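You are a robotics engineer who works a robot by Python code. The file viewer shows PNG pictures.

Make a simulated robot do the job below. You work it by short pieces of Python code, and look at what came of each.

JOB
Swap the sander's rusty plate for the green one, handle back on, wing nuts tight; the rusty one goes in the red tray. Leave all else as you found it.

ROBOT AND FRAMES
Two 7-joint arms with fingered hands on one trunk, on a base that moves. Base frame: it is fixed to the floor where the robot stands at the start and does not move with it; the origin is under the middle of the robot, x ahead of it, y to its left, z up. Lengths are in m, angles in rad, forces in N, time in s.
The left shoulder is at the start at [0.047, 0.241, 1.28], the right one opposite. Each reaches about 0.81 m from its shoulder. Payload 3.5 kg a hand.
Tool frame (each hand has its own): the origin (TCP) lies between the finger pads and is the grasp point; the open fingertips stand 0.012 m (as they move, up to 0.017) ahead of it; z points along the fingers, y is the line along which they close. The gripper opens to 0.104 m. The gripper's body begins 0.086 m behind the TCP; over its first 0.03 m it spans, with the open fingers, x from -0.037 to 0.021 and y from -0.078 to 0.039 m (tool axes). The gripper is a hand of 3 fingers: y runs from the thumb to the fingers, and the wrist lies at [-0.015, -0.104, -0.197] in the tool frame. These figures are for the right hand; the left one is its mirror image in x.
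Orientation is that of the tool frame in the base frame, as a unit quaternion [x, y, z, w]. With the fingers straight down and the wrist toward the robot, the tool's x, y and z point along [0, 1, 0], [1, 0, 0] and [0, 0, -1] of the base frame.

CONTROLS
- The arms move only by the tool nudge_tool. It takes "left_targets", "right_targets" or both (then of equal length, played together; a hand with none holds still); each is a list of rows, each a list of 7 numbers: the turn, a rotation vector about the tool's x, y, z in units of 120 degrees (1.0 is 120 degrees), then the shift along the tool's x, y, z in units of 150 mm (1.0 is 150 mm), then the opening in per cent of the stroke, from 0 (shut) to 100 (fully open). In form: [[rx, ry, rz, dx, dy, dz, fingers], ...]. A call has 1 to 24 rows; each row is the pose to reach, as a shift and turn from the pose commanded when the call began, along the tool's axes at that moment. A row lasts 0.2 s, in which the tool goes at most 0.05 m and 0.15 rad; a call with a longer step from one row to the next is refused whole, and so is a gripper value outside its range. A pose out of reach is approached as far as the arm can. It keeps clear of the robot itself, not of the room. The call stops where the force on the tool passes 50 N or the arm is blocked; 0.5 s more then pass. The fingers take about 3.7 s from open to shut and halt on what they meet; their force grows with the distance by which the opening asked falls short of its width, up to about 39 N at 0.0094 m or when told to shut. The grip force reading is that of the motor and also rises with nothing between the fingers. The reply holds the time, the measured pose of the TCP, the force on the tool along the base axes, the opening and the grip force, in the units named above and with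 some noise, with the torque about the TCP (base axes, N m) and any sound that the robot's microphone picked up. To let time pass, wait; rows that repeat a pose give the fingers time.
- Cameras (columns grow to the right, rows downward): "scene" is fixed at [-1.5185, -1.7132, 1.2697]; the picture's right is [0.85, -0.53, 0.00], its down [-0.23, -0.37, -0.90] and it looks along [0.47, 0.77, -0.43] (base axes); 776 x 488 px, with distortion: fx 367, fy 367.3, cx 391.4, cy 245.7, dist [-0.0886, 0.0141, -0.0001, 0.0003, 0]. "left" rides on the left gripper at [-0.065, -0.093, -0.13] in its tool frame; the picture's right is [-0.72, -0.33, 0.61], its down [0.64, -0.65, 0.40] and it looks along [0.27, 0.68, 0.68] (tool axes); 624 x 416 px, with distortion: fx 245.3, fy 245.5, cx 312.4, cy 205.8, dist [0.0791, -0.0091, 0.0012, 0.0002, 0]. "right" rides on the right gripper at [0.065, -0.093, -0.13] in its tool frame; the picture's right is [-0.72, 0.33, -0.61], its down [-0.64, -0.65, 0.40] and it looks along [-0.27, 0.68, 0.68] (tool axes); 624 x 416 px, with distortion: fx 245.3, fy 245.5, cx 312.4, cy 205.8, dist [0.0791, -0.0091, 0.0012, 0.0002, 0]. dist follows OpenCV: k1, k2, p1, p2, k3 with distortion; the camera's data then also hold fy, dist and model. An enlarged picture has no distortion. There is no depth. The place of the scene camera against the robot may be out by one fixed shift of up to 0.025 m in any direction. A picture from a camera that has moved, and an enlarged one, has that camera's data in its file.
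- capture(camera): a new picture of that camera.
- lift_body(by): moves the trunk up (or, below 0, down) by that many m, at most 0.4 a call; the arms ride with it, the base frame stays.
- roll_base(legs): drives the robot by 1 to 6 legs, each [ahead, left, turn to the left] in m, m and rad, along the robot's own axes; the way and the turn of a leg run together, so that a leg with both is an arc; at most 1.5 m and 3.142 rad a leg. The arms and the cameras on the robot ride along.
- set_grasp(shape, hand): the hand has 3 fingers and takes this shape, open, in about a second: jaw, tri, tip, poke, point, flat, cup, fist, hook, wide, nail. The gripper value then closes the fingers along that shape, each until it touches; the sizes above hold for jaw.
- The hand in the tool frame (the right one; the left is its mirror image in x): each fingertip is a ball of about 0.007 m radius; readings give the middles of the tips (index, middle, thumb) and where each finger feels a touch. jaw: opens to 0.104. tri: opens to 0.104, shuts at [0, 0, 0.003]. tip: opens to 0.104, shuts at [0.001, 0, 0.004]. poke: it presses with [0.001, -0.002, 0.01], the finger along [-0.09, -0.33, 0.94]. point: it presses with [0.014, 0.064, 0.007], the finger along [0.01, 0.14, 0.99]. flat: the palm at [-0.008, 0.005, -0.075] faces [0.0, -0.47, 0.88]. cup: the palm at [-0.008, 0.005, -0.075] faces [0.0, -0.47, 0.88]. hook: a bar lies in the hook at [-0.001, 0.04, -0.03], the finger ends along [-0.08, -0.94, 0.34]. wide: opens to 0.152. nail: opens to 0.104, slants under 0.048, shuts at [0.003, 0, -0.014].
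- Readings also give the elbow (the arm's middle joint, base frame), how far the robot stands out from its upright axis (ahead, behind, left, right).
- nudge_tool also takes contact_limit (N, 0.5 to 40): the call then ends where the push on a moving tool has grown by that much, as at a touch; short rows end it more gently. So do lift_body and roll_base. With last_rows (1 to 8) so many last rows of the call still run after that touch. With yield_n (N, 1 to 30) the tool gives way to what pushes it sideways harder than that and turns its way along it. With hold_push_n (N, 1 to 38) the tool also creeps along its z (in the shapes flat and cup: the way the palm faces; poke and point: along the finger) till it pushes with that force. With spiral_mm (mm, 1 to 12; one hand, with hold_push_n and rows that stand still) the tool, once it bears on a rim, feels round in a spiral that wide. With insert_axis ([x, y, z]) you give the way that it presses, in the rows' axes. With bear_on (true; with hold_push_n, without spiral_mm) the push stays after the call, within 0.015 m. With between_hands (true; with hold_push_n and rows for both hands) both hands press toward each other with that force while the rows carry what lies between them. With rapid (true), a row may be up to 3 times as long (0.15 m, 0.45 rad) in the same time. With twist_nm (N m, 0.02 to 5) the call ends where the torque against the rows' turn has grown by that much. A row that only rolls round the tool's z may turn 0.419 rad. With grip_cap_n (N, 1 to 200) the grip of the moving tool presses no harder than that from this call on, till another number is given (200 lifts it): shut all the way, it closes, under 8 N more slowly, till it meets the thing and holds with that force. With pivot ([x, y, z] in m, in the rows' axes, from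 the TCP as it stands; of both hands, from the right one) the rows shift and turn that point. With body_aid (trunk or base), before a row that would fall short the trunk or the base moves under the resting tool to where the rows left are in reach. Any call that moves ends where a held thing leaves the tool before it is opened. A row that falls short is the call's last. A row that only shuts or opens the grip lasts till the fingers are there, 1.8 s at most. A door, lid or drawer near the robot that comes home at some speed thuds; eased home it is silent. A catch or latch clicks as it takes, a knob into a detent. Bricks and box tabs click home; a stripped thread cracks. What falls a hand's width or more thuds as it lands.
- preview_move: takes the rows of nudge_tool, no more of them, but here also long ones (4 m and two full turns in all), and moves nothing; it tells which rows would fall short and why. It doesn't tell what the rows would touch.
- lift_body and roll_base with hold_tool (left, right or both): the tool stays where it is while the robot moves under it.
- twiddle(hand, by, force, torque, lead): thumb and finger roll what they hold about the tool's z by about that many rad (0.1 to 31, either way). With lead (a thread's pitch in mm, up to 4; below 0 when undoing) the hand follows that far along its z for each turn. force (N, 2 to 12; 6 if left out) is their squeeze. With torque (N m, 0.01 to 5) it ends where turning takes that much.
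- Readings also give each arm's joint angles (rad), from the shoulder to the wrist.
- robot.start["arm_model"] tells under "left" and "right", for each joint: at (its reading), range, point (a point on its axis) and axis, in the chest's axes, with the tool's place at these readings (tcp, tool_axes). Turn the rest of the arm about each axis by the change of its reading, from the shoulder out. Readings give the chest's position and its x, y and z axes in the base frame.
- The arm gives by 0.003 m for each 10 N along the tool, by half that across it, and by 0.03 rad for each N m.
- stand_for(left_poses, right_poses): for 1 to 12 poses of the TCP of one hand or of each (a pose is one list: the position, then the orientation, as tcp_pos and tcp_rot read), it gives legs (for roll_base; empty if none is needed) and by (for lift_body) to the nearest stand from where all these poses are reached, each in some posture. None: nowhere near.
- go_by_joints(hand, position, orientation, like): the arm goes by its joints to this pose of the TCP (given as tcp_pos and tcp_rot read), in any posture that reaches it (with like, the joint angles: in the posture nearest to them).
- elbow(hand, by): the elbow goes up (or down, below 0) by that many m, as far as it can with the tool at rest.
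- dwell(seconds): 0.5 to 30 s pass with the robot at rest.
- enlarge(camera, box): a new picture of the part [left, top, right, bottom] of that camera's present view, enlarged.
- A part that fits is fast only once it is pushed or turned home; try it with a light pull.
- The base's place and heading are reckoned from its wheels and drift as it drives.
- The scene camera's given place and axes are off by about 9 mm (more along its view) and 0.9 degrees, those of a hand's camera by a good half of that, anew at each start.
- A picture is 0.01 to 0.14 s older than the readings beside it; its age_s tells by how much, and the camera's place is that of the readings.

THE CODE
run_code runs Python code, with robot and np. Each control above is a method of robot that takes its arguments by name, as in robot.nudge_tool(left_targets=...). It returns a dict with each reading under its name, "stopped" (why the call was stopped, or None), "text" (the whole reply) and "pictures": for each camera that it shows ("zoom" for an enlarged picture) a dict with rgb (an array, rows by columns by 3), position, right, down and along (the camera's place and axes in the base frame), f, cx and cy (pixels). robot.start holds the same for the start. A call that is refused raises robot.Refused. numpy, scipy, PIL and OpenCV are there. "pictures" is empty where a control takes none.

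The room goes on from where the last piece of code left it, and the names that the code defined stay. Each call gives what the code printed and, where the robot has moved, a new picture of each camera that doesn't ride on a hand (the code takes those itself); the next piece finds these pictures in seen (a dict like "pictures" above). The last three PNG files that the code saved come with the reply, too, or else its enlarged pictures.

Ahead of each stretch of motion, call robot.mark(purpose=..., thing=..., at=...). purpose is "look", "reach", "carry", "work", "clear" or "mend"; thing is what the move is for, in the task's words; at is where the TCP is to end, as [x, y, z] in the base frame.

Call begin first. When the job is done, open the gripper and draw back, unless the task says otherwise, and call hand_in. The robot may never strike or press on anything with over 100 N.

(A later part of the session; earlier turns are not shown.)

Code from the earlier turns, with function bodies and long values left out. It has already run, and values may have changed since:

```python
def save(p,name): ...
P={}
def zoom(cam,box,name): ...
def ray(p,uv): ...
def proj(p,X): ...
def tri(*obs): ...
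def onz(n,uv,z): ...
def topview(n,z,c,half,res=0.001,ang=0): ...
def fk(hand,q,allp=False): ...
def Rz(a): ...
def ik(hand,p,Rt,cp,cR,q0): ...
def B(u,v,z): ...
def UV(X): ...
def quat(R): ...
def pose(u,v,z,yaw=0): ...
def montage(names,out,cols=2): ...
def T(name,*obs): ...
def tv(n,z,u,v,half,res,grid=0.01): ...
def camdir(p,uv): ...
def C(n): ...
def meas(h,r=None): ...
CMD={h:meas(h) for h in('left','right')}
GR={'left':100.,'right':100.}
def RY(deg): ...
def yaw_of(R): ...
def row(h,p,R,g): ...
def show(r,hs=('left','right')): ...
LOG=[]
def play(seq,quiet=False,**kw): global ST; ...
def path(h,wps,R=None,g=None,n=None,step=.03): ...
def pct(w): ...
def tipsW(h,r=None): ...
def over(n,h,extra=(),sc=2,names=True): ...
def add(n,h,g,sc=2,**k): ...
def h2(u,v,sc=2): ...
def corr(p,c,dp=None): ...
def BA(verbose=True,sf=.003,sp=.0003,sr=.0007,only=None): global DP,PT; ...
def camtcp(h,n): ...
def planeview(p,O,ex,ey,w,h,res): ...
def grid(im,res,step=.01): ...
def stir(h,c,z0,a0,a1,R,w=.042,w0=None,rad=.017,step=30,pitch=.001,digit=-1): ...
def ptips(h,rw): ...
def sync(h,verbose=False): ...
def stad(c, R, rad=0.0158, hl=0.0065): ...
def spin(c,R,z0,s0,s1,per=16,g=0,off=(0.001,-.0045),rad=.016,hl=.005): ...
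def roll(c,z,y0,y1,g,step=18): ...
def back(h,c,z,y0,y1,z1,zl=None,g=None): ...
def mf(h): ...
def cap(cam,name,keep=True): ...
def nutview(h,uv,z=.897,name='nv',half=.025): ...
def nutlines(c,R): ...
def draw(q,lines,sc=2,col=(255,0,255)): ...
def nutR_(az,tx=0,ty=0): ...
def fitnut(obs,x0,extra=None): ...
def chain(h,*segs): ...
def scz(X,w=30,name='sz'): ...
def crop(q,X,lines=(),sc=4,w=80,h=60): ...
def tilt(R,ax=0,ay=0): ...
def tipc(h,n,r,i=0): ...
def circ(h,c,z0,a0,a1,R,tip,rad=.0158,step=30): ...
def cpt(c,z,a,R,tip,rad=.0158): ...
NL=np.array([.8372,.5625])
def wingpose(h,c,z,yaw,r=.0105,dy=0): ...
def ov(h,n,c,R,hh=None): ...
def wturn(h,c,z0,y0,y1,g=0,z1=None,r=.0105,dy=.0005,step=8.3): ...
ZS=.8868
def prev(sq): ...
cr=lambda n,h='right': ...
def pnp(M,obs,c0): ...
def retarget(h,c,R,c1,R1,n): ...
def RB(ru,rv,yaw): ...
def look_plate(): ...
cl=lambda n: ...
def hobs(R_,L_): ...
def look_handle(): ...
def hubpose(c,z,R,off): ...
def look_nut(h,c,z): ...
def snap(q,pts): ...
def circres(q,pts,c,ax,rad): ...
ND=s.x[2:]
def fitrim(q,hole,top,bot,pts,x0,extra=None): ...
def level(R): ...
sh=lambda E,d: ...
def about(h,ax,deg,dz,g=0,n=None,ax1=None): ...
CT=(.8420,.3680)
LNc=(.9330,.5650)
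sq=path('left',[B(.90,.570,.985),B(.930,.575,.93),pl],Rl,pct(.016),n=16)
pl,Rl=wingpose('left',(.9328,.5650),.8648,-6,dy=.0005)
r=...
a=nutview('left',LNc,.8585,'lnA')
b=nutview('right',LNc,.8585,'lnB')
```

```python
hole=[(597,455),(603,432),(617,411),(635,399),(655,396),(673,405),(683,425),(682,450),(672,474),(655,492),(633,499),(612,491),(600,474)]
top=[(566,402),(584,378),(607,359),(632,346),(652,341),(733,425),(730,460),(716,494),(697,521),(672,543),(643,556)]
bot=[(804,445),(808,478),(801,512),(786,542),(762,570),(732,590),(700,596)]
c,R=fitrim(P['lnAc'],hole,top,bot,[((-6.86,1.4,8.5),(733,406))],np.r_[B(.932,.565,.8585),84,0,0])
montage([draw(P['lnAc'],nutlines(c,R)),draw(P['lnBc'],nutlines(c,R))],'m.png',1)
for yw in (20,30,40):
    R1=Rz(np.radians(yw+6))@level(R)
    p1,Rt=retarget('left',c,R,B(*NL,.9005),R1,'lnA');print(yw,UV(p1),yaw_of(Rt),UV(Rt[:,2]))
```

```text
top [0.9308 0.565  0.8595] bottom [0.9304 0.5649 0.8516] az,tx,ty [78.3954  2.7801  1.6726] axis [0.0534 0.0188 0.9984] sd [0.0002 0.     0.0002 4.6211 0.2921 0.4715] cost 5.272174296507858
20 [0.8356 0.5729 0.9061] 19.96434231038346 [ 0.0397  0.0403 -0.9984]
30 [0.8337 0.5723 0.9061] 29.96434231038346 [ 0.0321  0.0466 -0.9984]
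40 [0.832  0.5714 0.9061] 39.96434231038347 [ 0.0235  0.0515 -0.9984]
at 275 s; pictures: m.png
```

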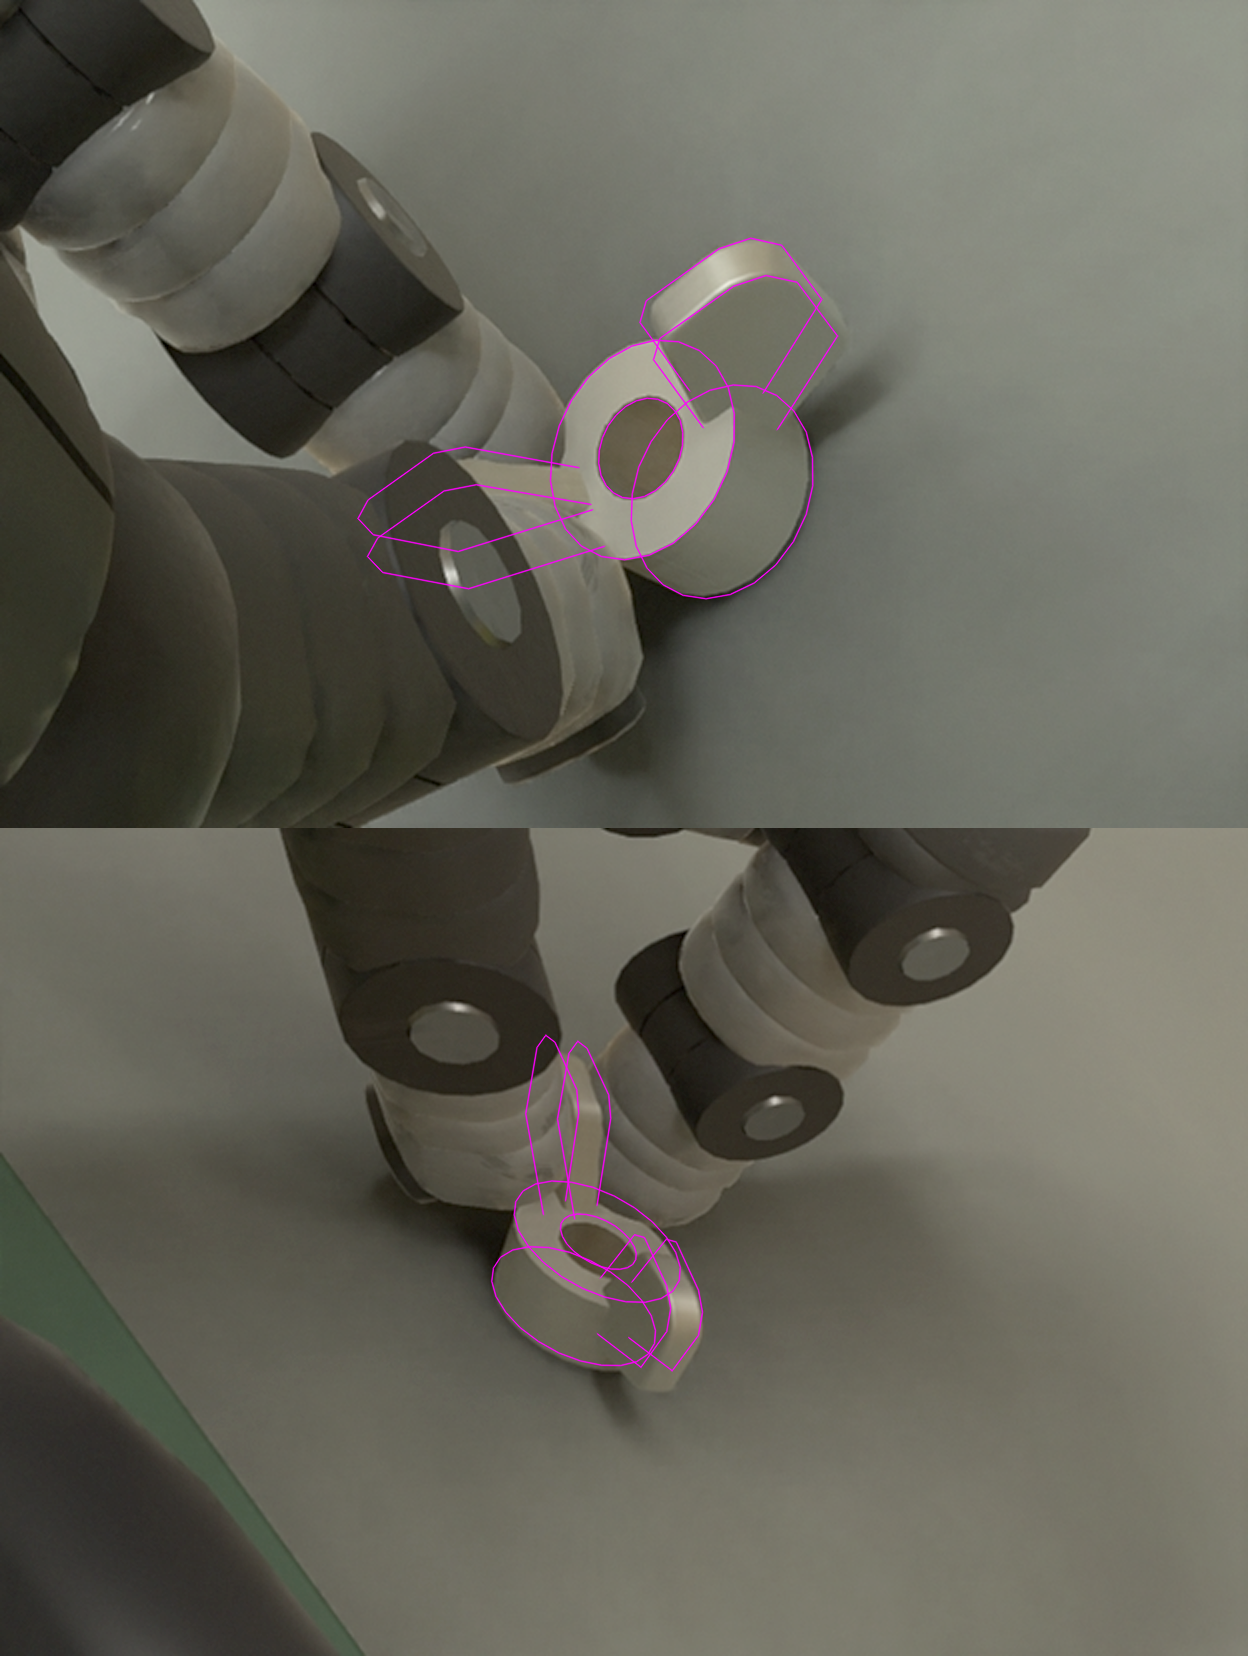

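```python
sR=nutview('right',NL,ZS,'lsR')
R1=Rz(np.radians(36))@level(R)
p1,Rt=retarget('left',c,R,B(*NL,.906),R1,'lnA')
robot.mark(purpose='carry',thing='left wing nut',at=(p1-[0,0,.012]).tolist())
p0=CMD['left'][0]
sq=chain('left',[(p0+[0,0,z],CMD['left'][1],0) for z in (.001,.005,.013)],lambda:path('left',[B(.925,.5755,.905),B(.875,.574,.921),p1],Rt,n=12))
prev({'left':sq})
r=play({'left':sq})
look_nut('left',NL,.897)
save(sR,'a.png')
```

```text
['every row is in reach']
t 278.3 stopped None
left uvz [0.8338 0.5716 0.9115] yaw 30.1 zax [ 0.0381  0.0498 -0.998 ] F [ 0.4 -0.5  0.8] M [-0.03  0.02 -0.03] w 0.0 g 2.7 [[-0.0027, 0.0058, 0.0051], [0.0084, -0.0036, -0.0527], [-0.0004, -0.008, 0.0027]]
   > left_touch: [[-0.0013, 0.0017, 0.0041], -, [-0.001, -0.0019, 0.0042]]
   > left joints allow a turn about the tool's z of: [5.061, -0.524]
cam tcp [0.8338 0.5723 0.911 ] cmd [0.8337 0.5723 0.9116]
Traceback (most recent call last):
  File "code114", line 10, in <module>
    save(sR,'a.png')
    ~~~~^^^^^^^^^^^^
  File "code1", line 4, in save
    def save(p,name): Image.fromarray(np.asarray(p['rgb']).astype(np.uint8)).save(name)
                                                 ~^^^^^^^
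IndexError: only integers, slices (`:`), ellipsis (`...`), numpy.newaxis (`None`) and integer or boolean arrays are valid indices
at 278 s; pictures: scene, m.png, m2.png
```

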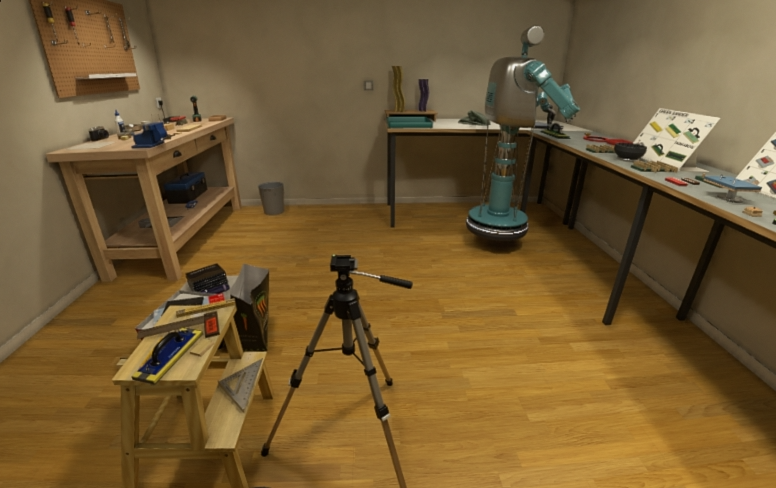

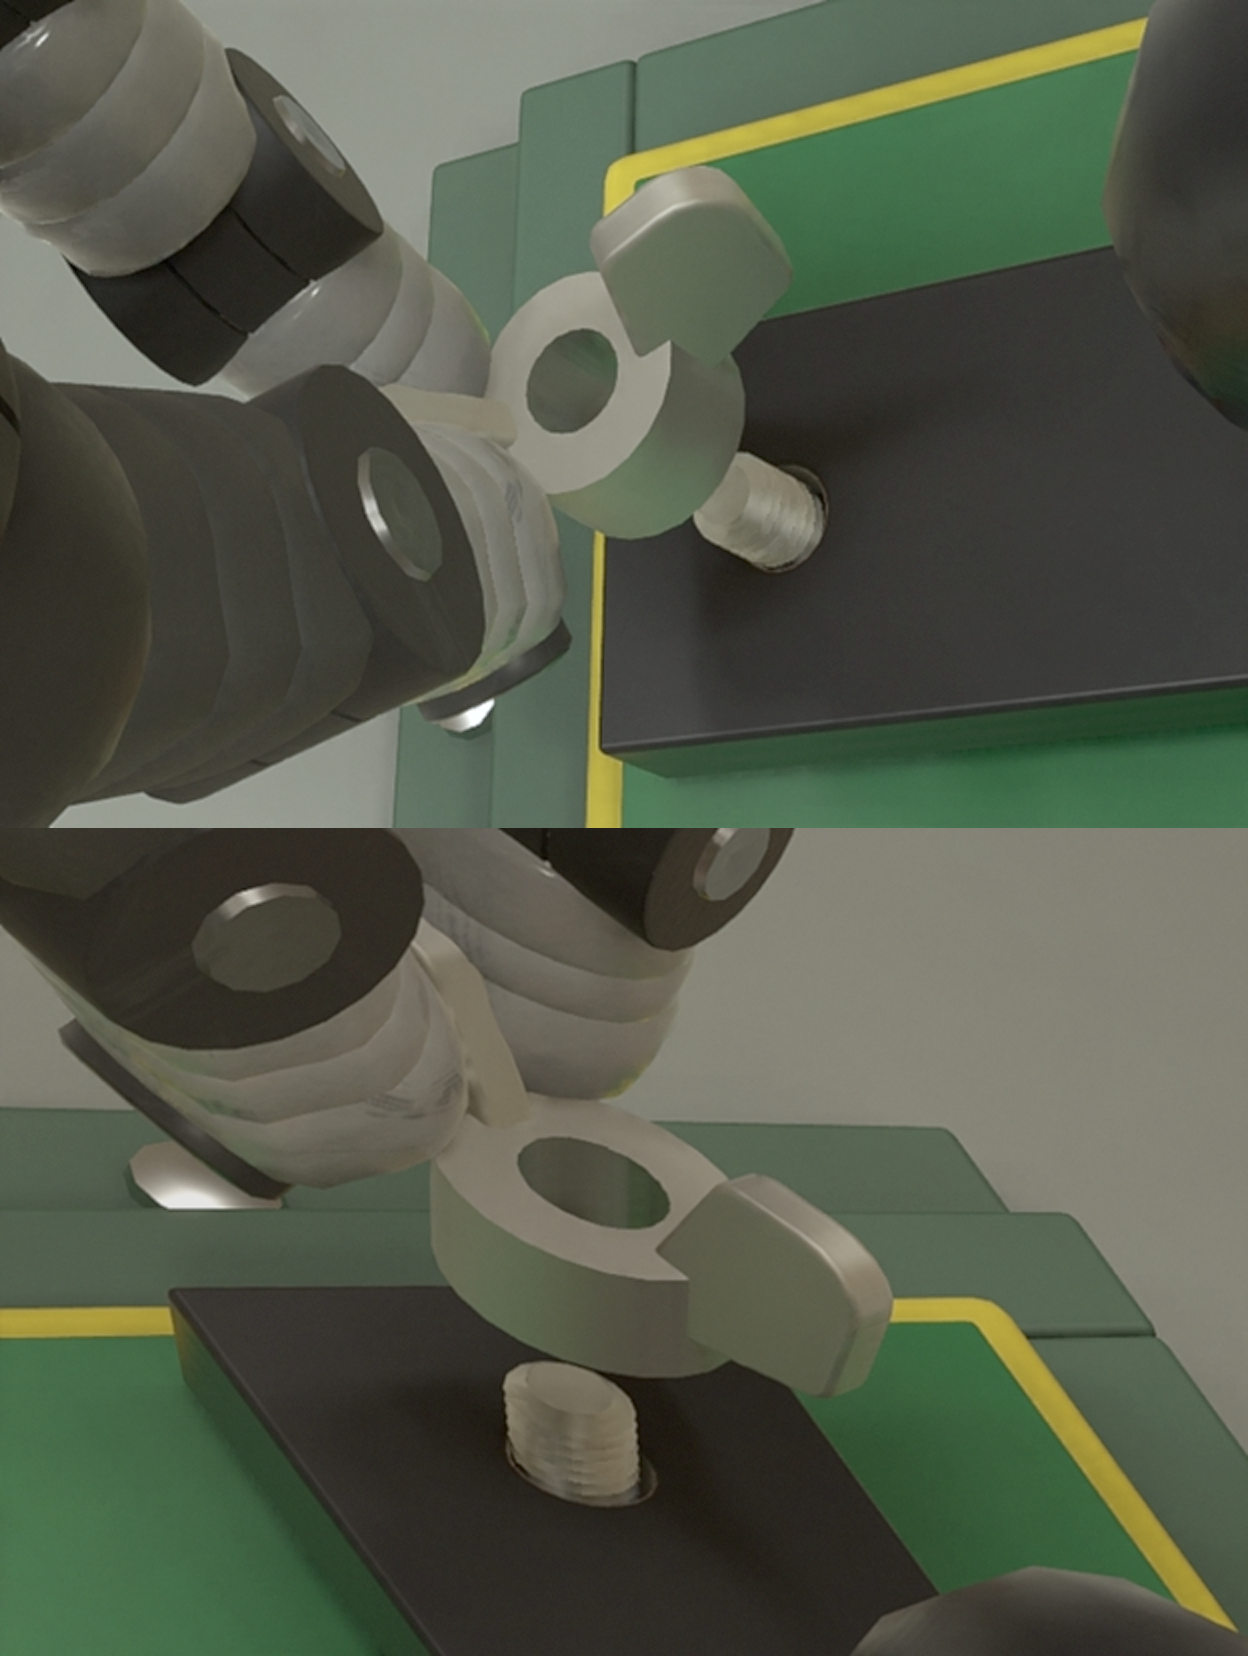

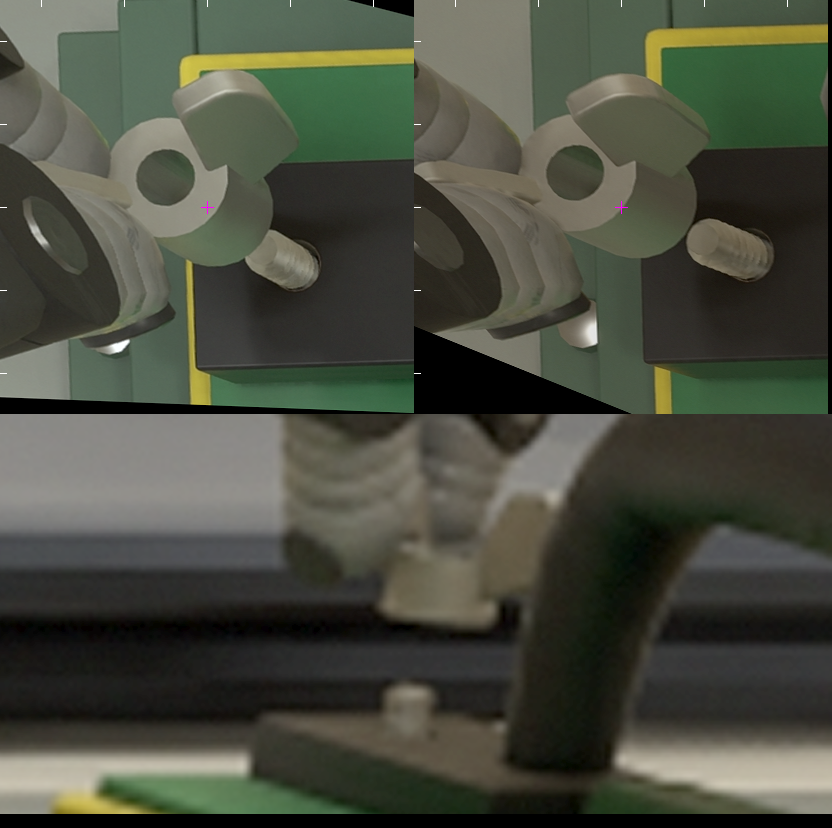

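```python
hole=[(527,392),(533,366),(547,346),(567,333),(588,329),(606,338),(616,358),(616,384),(606,408),(588,426),(565,433),(544,427),(531,411)]
top=[(497,337),(514,312),(538,291),(564,277),(588,272),(670,362),(665,398),(651,431),(630,459),(603,481),(575,493)]
bot=[(741,385),(745,418),(738,448),(690,518),(668,531),(640,538),(615,535)]
c,R=fitrim(P['ownc'],hole,top,bot,[((-6.86,1.4,8.5),(670,341))],np.r_[B(*NL,.905),115,0,0])
o=828
sh=lambda L:[(x,y-o) for x,y in L]
hole2=sh([(517,1164),(526,1146),(549,1138),(580,1139),(613,1150),(643,1167),(663,1187),(669,1206),(658,1221),(633,1229),(600,1226),(566,1214),(538,1196),(522,1179)])
top2=sh([(441,1175),(470,1207),(510,1236),(556,1259),(604,1273),(650,1280),(620,1107),(660,1126),(700,1155)])
bot2=sh([(445,1278),(478,1310),(520,1338),(570,1361),(620,1374),(670,1377),(712,1369)])
c2,R2=fitrim(P['othc'],hole2,top2,bot2,[((-6.86,1.4,8.5),(690,1280-o))],np.r_[B(*NL,.905),115,0,0])
s1=onz(P['ownc'],h2(723,494),ZS);s2=onz(P['othc'],h2(566,1391-o),ZS);print(UV(s1),UV(s2))
print('tri stud',tri([(P['ownc'],h2(723,494)),(P['othc'],h2(566,1391-o))]) if False else '')
a=np.radians(np.arange(0,361,15));cir=lambda s,r_:s+np.c_[r_*np.cos(a),r_*np.sin(a),0*a]
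montage([draw(P['ownc'],nutlines(c,R)+[cir(s1,.0021)]),draw(P['othc'],nutlines(c2,R2)+[cir(s2,.0021)])],'m.png',1)
print('rel own',UV(c-s1),'rel oth',UV(c2-s2))
```

```text
top [0.8375 0.562  0.9043] bottom [0.8373 0.5621 0.8963] az,tx,ty [113.5361   1.6859  -1.4251] axis [ 0.0369 -0.0111  0.9993] sd [0.0002 0.0001 0.0003 4.6779 0.3129 0.4143] cost 10.495197656860984
top [0.8387 0.5613 0.9039] bottom [0.8383 0.5615 0.896 ] az,tx,ty [114.0013   2.4213  -2.3378] axis [ 0.0552 -0.0201  0.9983] sd [0.0003 0.0003 0.0004 4.5902 0.3529 0.4448] cost 7.430463181054537
[0.8359 0.5627 0.8868] [0.8367 0.5616 0.8868]
tri stud 
rel own [ 0.0016 -0.0007  0.0175] rel oth [ 0.002  -0.0003  0.0171]
at 278 s; pictures: m.png
```

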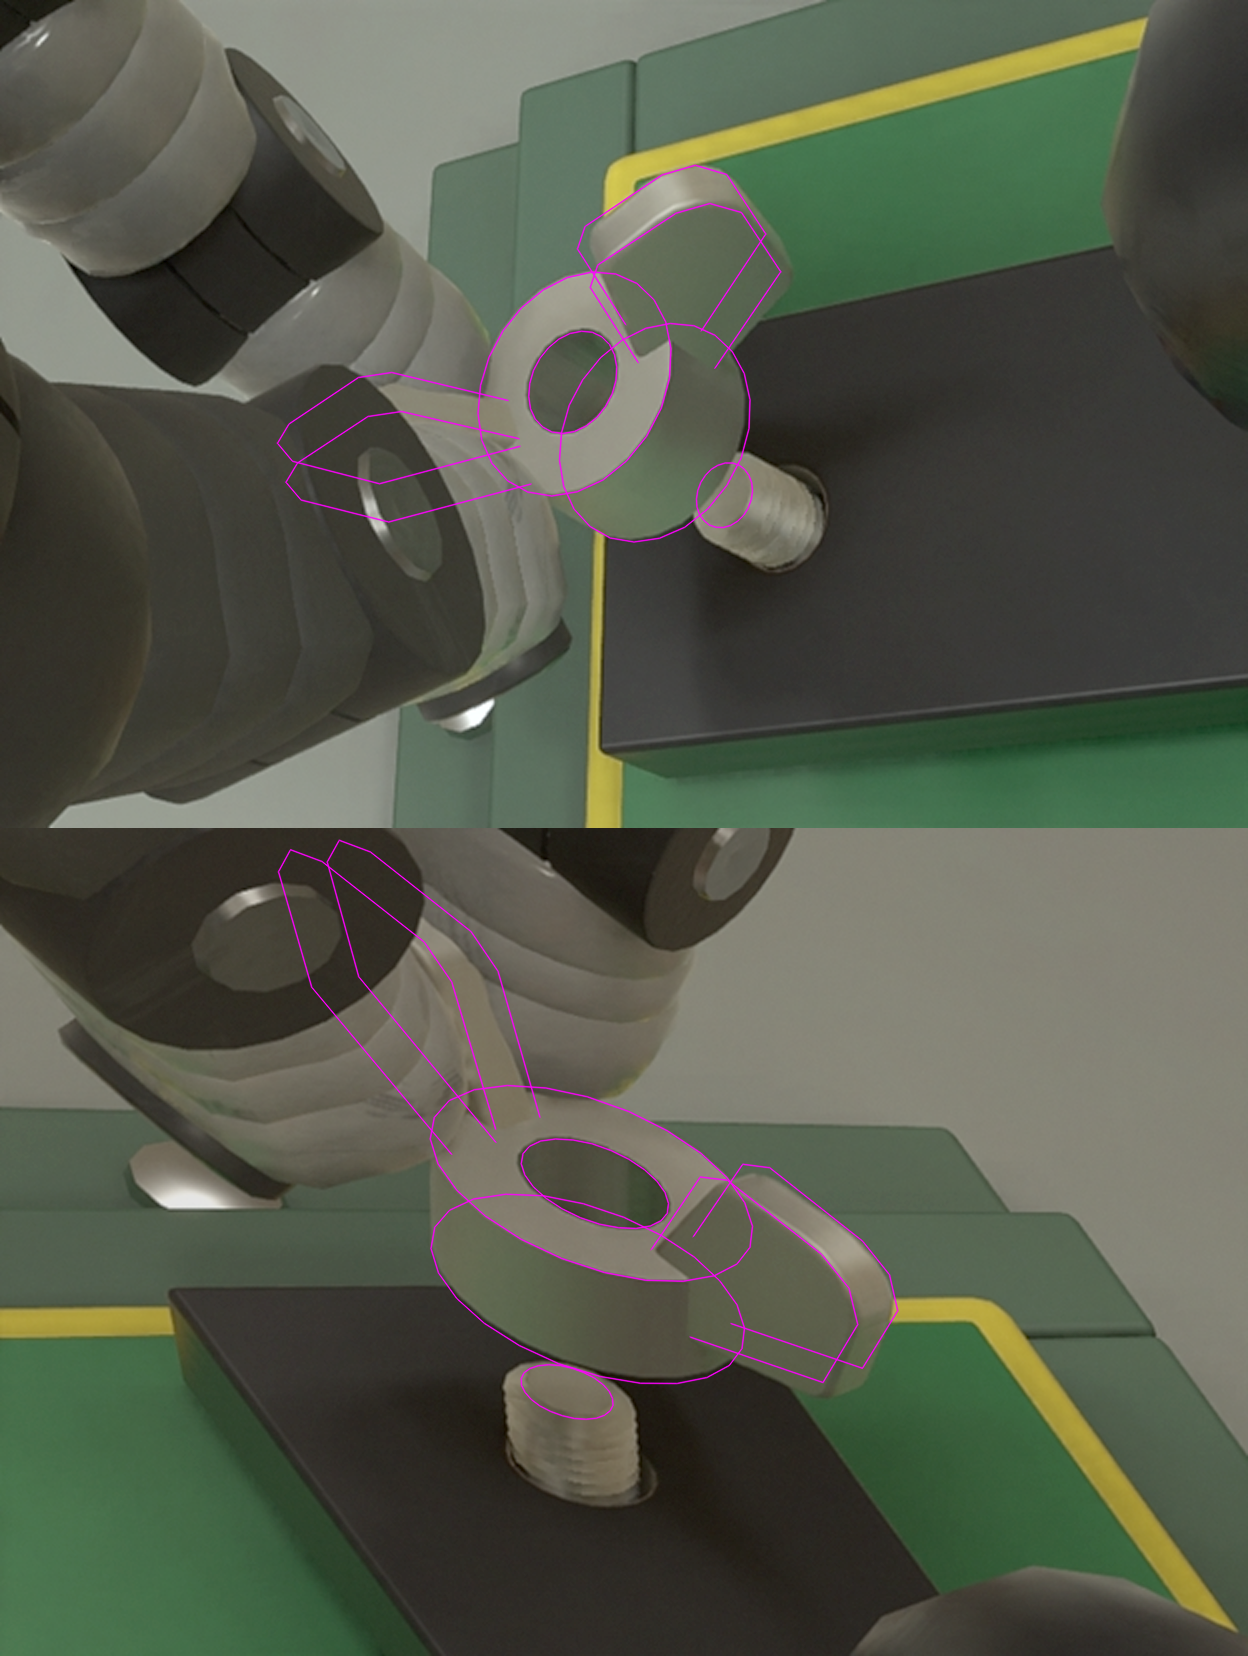

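```python
p1,Rt=retarget('left',c,R,s1+B(-.0001,-.0001,0)-B(0,0,0)+[0,0,.0097],level(R),'own')
print(UV(p1),UV(Rt[:,2]))
r=play({'left':path('left',[p1],Rt,n=4)},contact_limit=2)
if r['stopped']: CMD['left']=sync('left',True)
look_nut('left',NL,.8965)
```

```text
[0.8318 0.573  0.9036] [ 0.0689  0.0356 -0.997 ]
t 279.4 stopped None
left uvz [0.8325 0.5737 0.9042] yaw 30.2 zax [ 0.0738  0.0445 -0.9963] F [-0.1 -0.5  0.3] M [-0.02  0.01  0.  ] w 0.0 g 3.7 [[-0.0027, 0.0058, 0.0051], [0.0084, -0.0036, -0.0527], [-0.0004, -0.008, 0.0027]]
   > left_touch: [[-0.0012, 0.0013, 0.0042], -, [-0.0011, -0.0018, 0.0049]]
   > left joints allow a turn about the tool's z of: [5.236, -0.698]
cam tcp [0.8332 0.5738 0.9043] cmd [0.8318 0.573  0.9036]
at 279 s; pictures: scene, m.png, m2.png
```

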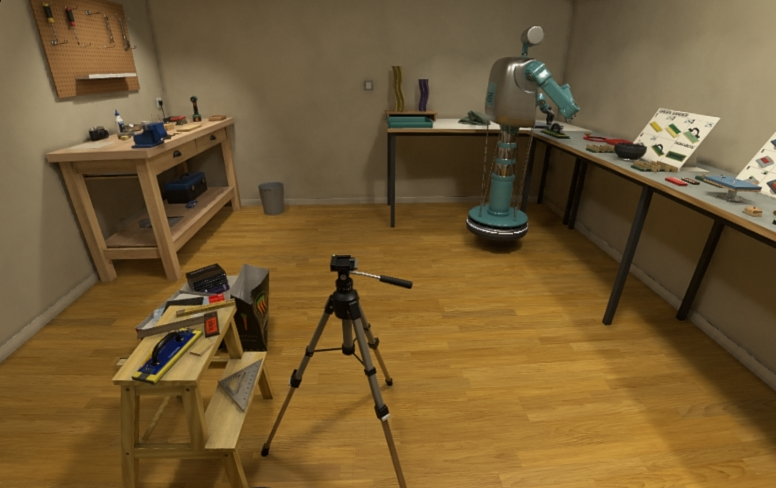

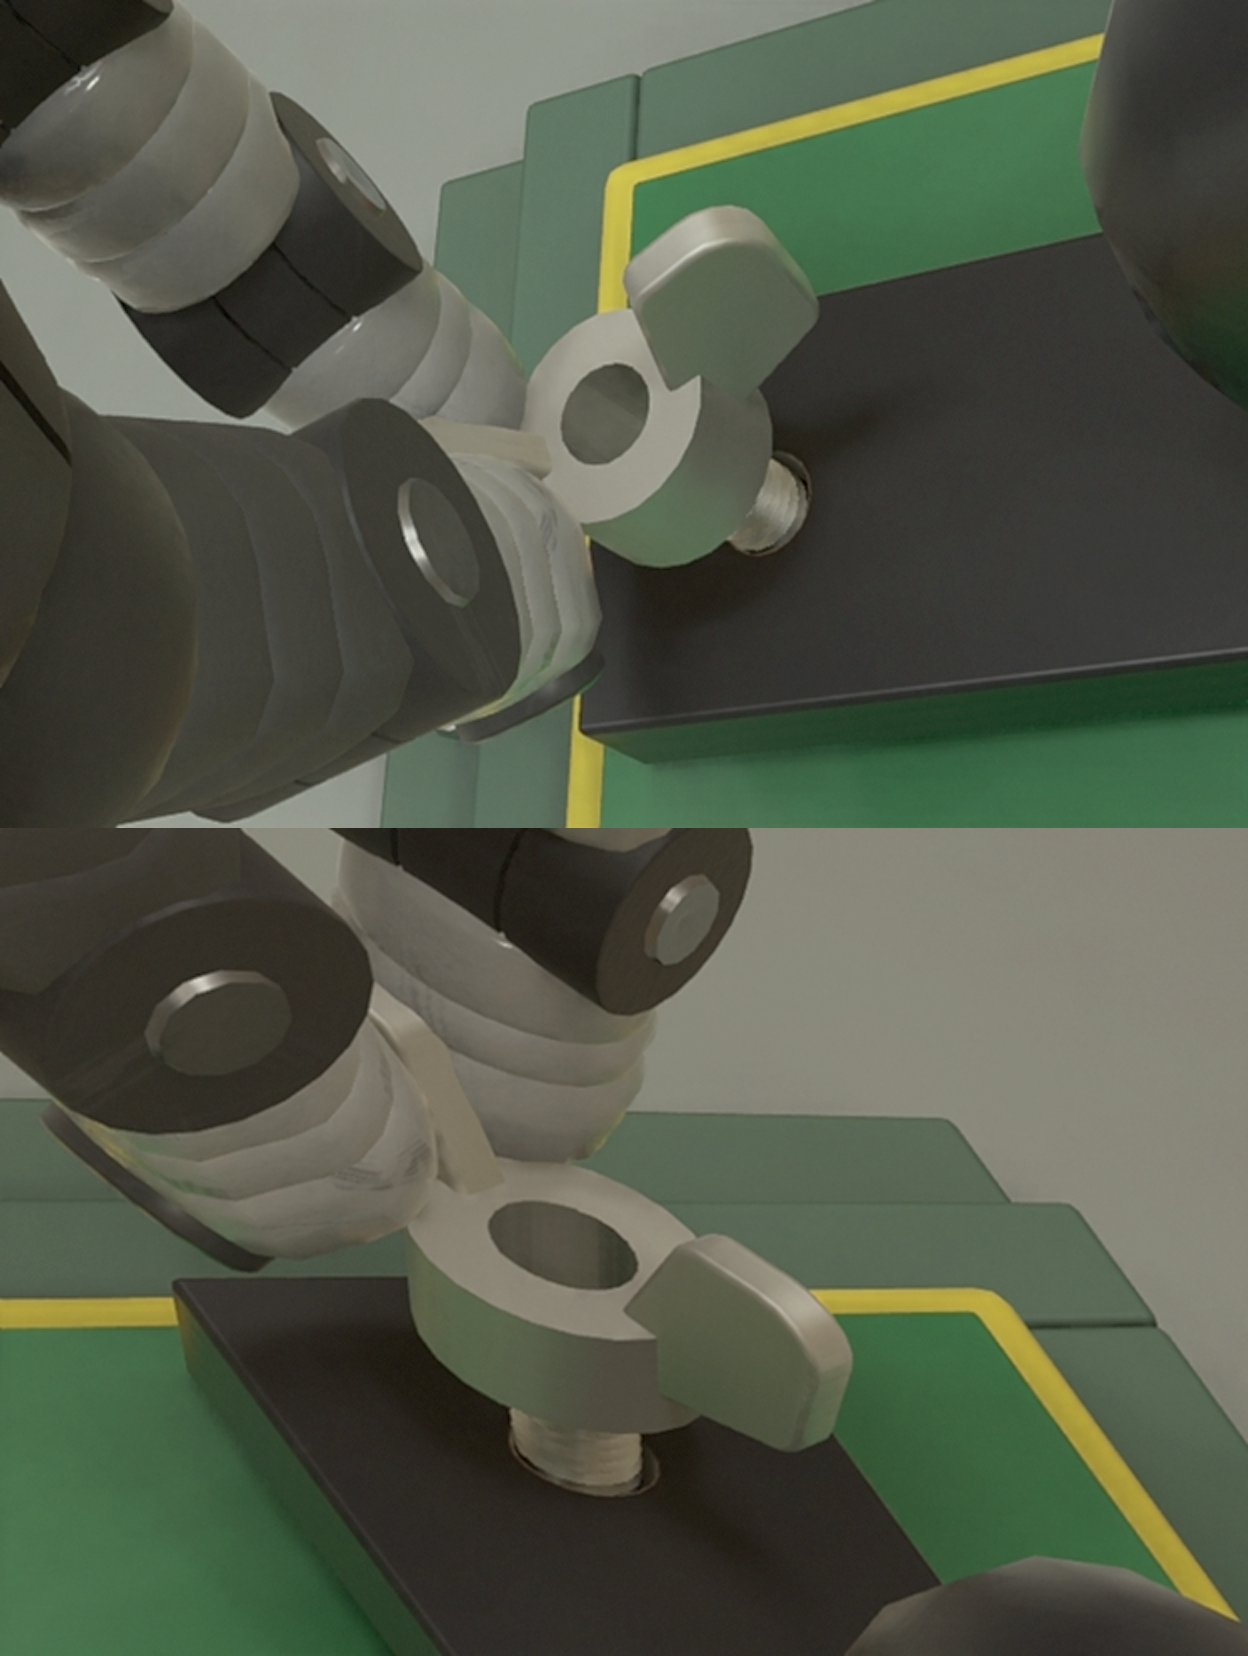

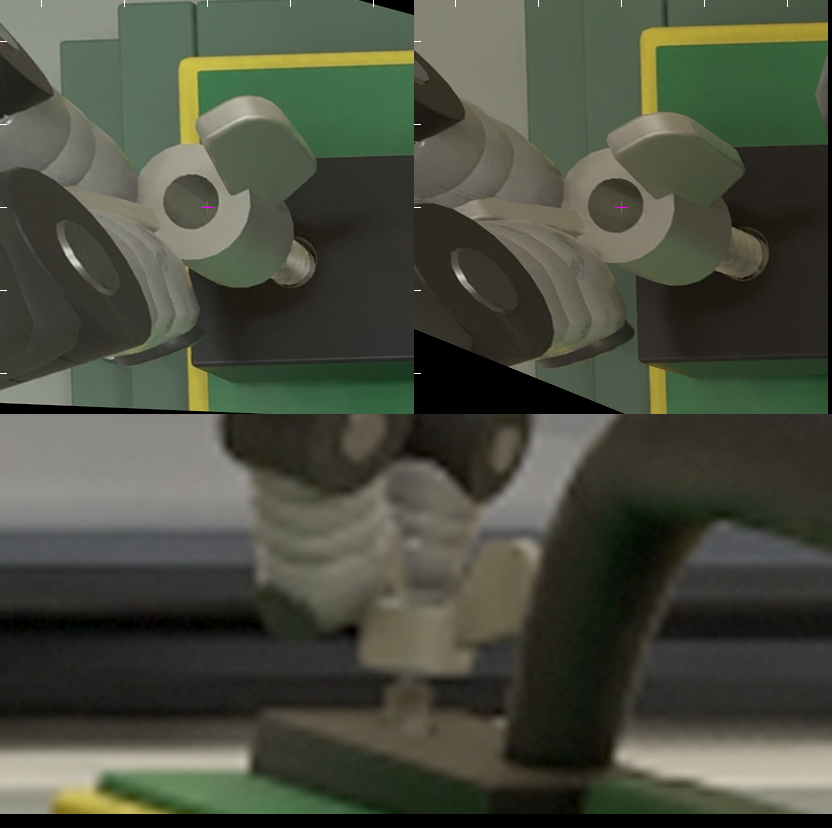

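```python
hole=[(561,424),(566,399),(580,380),(600,367),(621,363),(639,372),(649,391),(648,416),(638,439),(620,457),(597,464),(577,458),(564,443)]
top=[(531,373),(548,349),(572,328),(597,314),(621,309),(700,397),(695,430),(681,463),(660,490),(634,511),(606,522)]
bot=[(768,417),(772,445),(763,485),(745,520),(718,548),(692,562),(665,567),(645,564)]
c,R=fitrim(P['ownc'],hole,top,bot,[((-6.86,1.4,8.5),(700,375))],np.r_[B(*NL,.897),115,0,0])
hole2=sh([(488,1228),(497,1210),(520,1202),(551,1203),(583,1213),(612,1229),(632,1248),(637,1267),(626,1282),(602,1290),(569,1288),(536,1277),(509,1260),(493,1243)])
top2=sh([(418,1246),(447,1276),(486,1303),(531,1324),(577,1336),(622,1340),(590,1168),(630,1186),(670,1214)])
bot2=sh([(424,1340),(456,1372),(497,1399),(545,1419),(595,1431),(645,1432),(682,1424)])
c2,R2=fitrim(P['othc'],hole2,top2,bot2,[((-6.86,1.4,8.5),(658,1338-o))],np.r_[B(*NL,.897),115,0,0])
# stud from foot corner, using the unobstructed pictures
k1=onz(P['ownc'],h2(582,729),.881);k2=onz(P['othc'],h2(175,1282-o),.881)
kA=onz(P['lsAc'],(318,753-414),.881);sA=onz(P['lsAc'],(324,634-414),ZS)
print('corner',UV(k1),UV(k2),UV(kA),'stud-corner',UV(sA-kA))
s1n=k1+sA-kA;s2n=k2+sA-kA
print(UV(s1n),UV(s2n),'rel',UV(c-s1n),UV(c2-s2n),'rel old',UV(c-s1),UV(c2-s2))
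ang=np.radians(np.arange(0,361,15));cir=lambda s,r_:s+np.c_[r_*np.cos(ang),r_*np.sin(ang),0*ang]
montage([draw(P['ownc'],nutlines(c,R)+[cir(s1n,.0021),cir(s1n-[0,0,.005],.003)]),draw(P['othc'],nutlines(c2,R2)+[cir(s2n,.0021),cir(s2n-[0,0,.005],.003)])],'m.png',1)
```

```text
top [0.8373 0.5635 0.8978] bottom [0.8372 0.5636 0.8898] az,tx,ty [113.6977   0.4159  -0.8292] axis [ 0.0125 -0.0103  0.9999] sd [0.0002 0.0001 0.0002 4.6959 0.2585 0.3726] cost 6.684784670534716
top [0.8373 0.5628 0.8969] bottom [0.8371 0.5629 0.8889] az,tx,ty [114.4024   0.6187  -0.9526] axis [ 0.0167 -0.0107  0.9998] sd [0.0004 0.0003 0.0005 4.5118 0.3022 0.4211] cost 7.115253317452211
corner [0.8233 0.576  0.881 ] [0.823  0.5746 0.881 ] [0.8221 0.5751 0.881 ] stud-corner [ 0.0135 -0.0125  0.0058]
[0.8368 0.5634 0.8868] [0.8365 0.5621 0.8868] rel [0.0005 0.0001 0.011 ] [0.0008 0.0007 0.0101] rel old [0.0014 0.0008 0.011 ] [0.0006 0.0012 0.0101]
at 279 s; pictures: m.png
```

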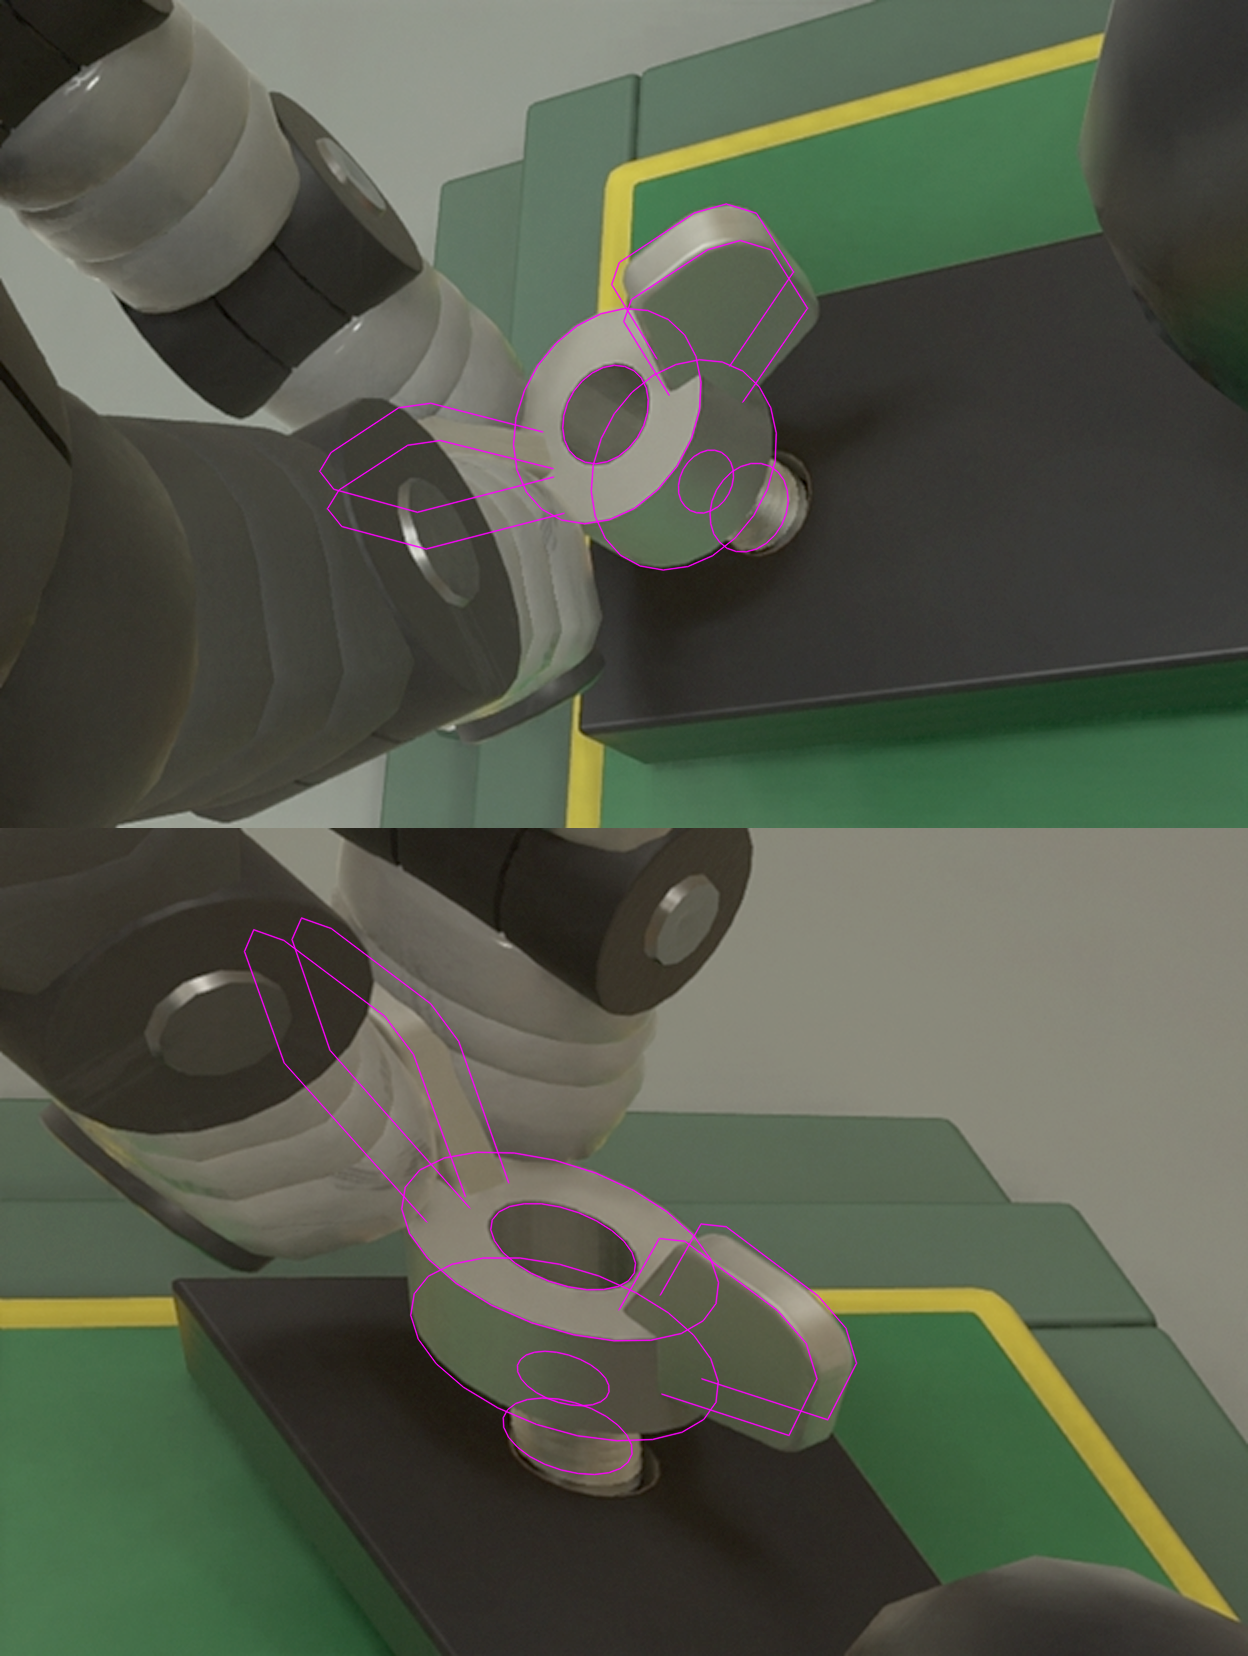

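```python
p0,R0=CMD['left'];D=lambda u,v,z:B(u,v,z)-B(0,0,0)
sq=[(p0+D(*d),R0,0) for d in [(-.0003,-.0006,-.0003),(-.0004,-.0009,-.0008),(-.0004,-.0009,-.0014),(-.0004,-.0009,-.002),(-.0004,-.0009,-.0026),(-.0004,-.0009,-.0032),(-.0004,-.0009,-.0037)]]
r=play({'left':sq},contact_limit=1.8)
if r['stopped']: CMD['left']=sync('left',True)
look_nut('left',NL,.8938)
```

```text
t 281.4 stopped stopped in row 7 (left hand): the force on the tool changed by as much as was asked; the commanded pose now lies on the row's line, as far along as the tool got
left uvz [0.8309 0.5717 0.9008] yaw 30.2 zax [ 0.0738  0.0445 -0.9963] F [-0.9  0.6 -0.9] M [0.   0.   0.03] w 0.0 g 2.9 [[-0.0027, 0.0058, 0.0051], [0.0084, -0.0036, -0.0527], [-0.0004, -0.0074, 0.0031]]
   > left_touch: [[-0.0019, 0.0008, 0.004], -, [-0.0015, -0.0015, 0.0026]]
   > left joints allow a turn about the tool's z of: [5.236, -0.698]
   > stopped in row 7 (left hand): the force on the tool changed by as much as was asked; the commanded pose now lies on the row's line, as far along as the tool got
sync left [1.0002 1.     0.9999] [0.8322 0.5717 0.9006] [0.8309 0.5717 0.9008] [0.8309 0.5717 0.9008] 30.19915464577446 [ 0.0725  0.0383 -0.9966]
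cam tcp [0.8308 0.5732 0.9001] cmd [0.8322 0.5717 0.9006]
at 281 s; pictures: scene, m.png, m2.png
```

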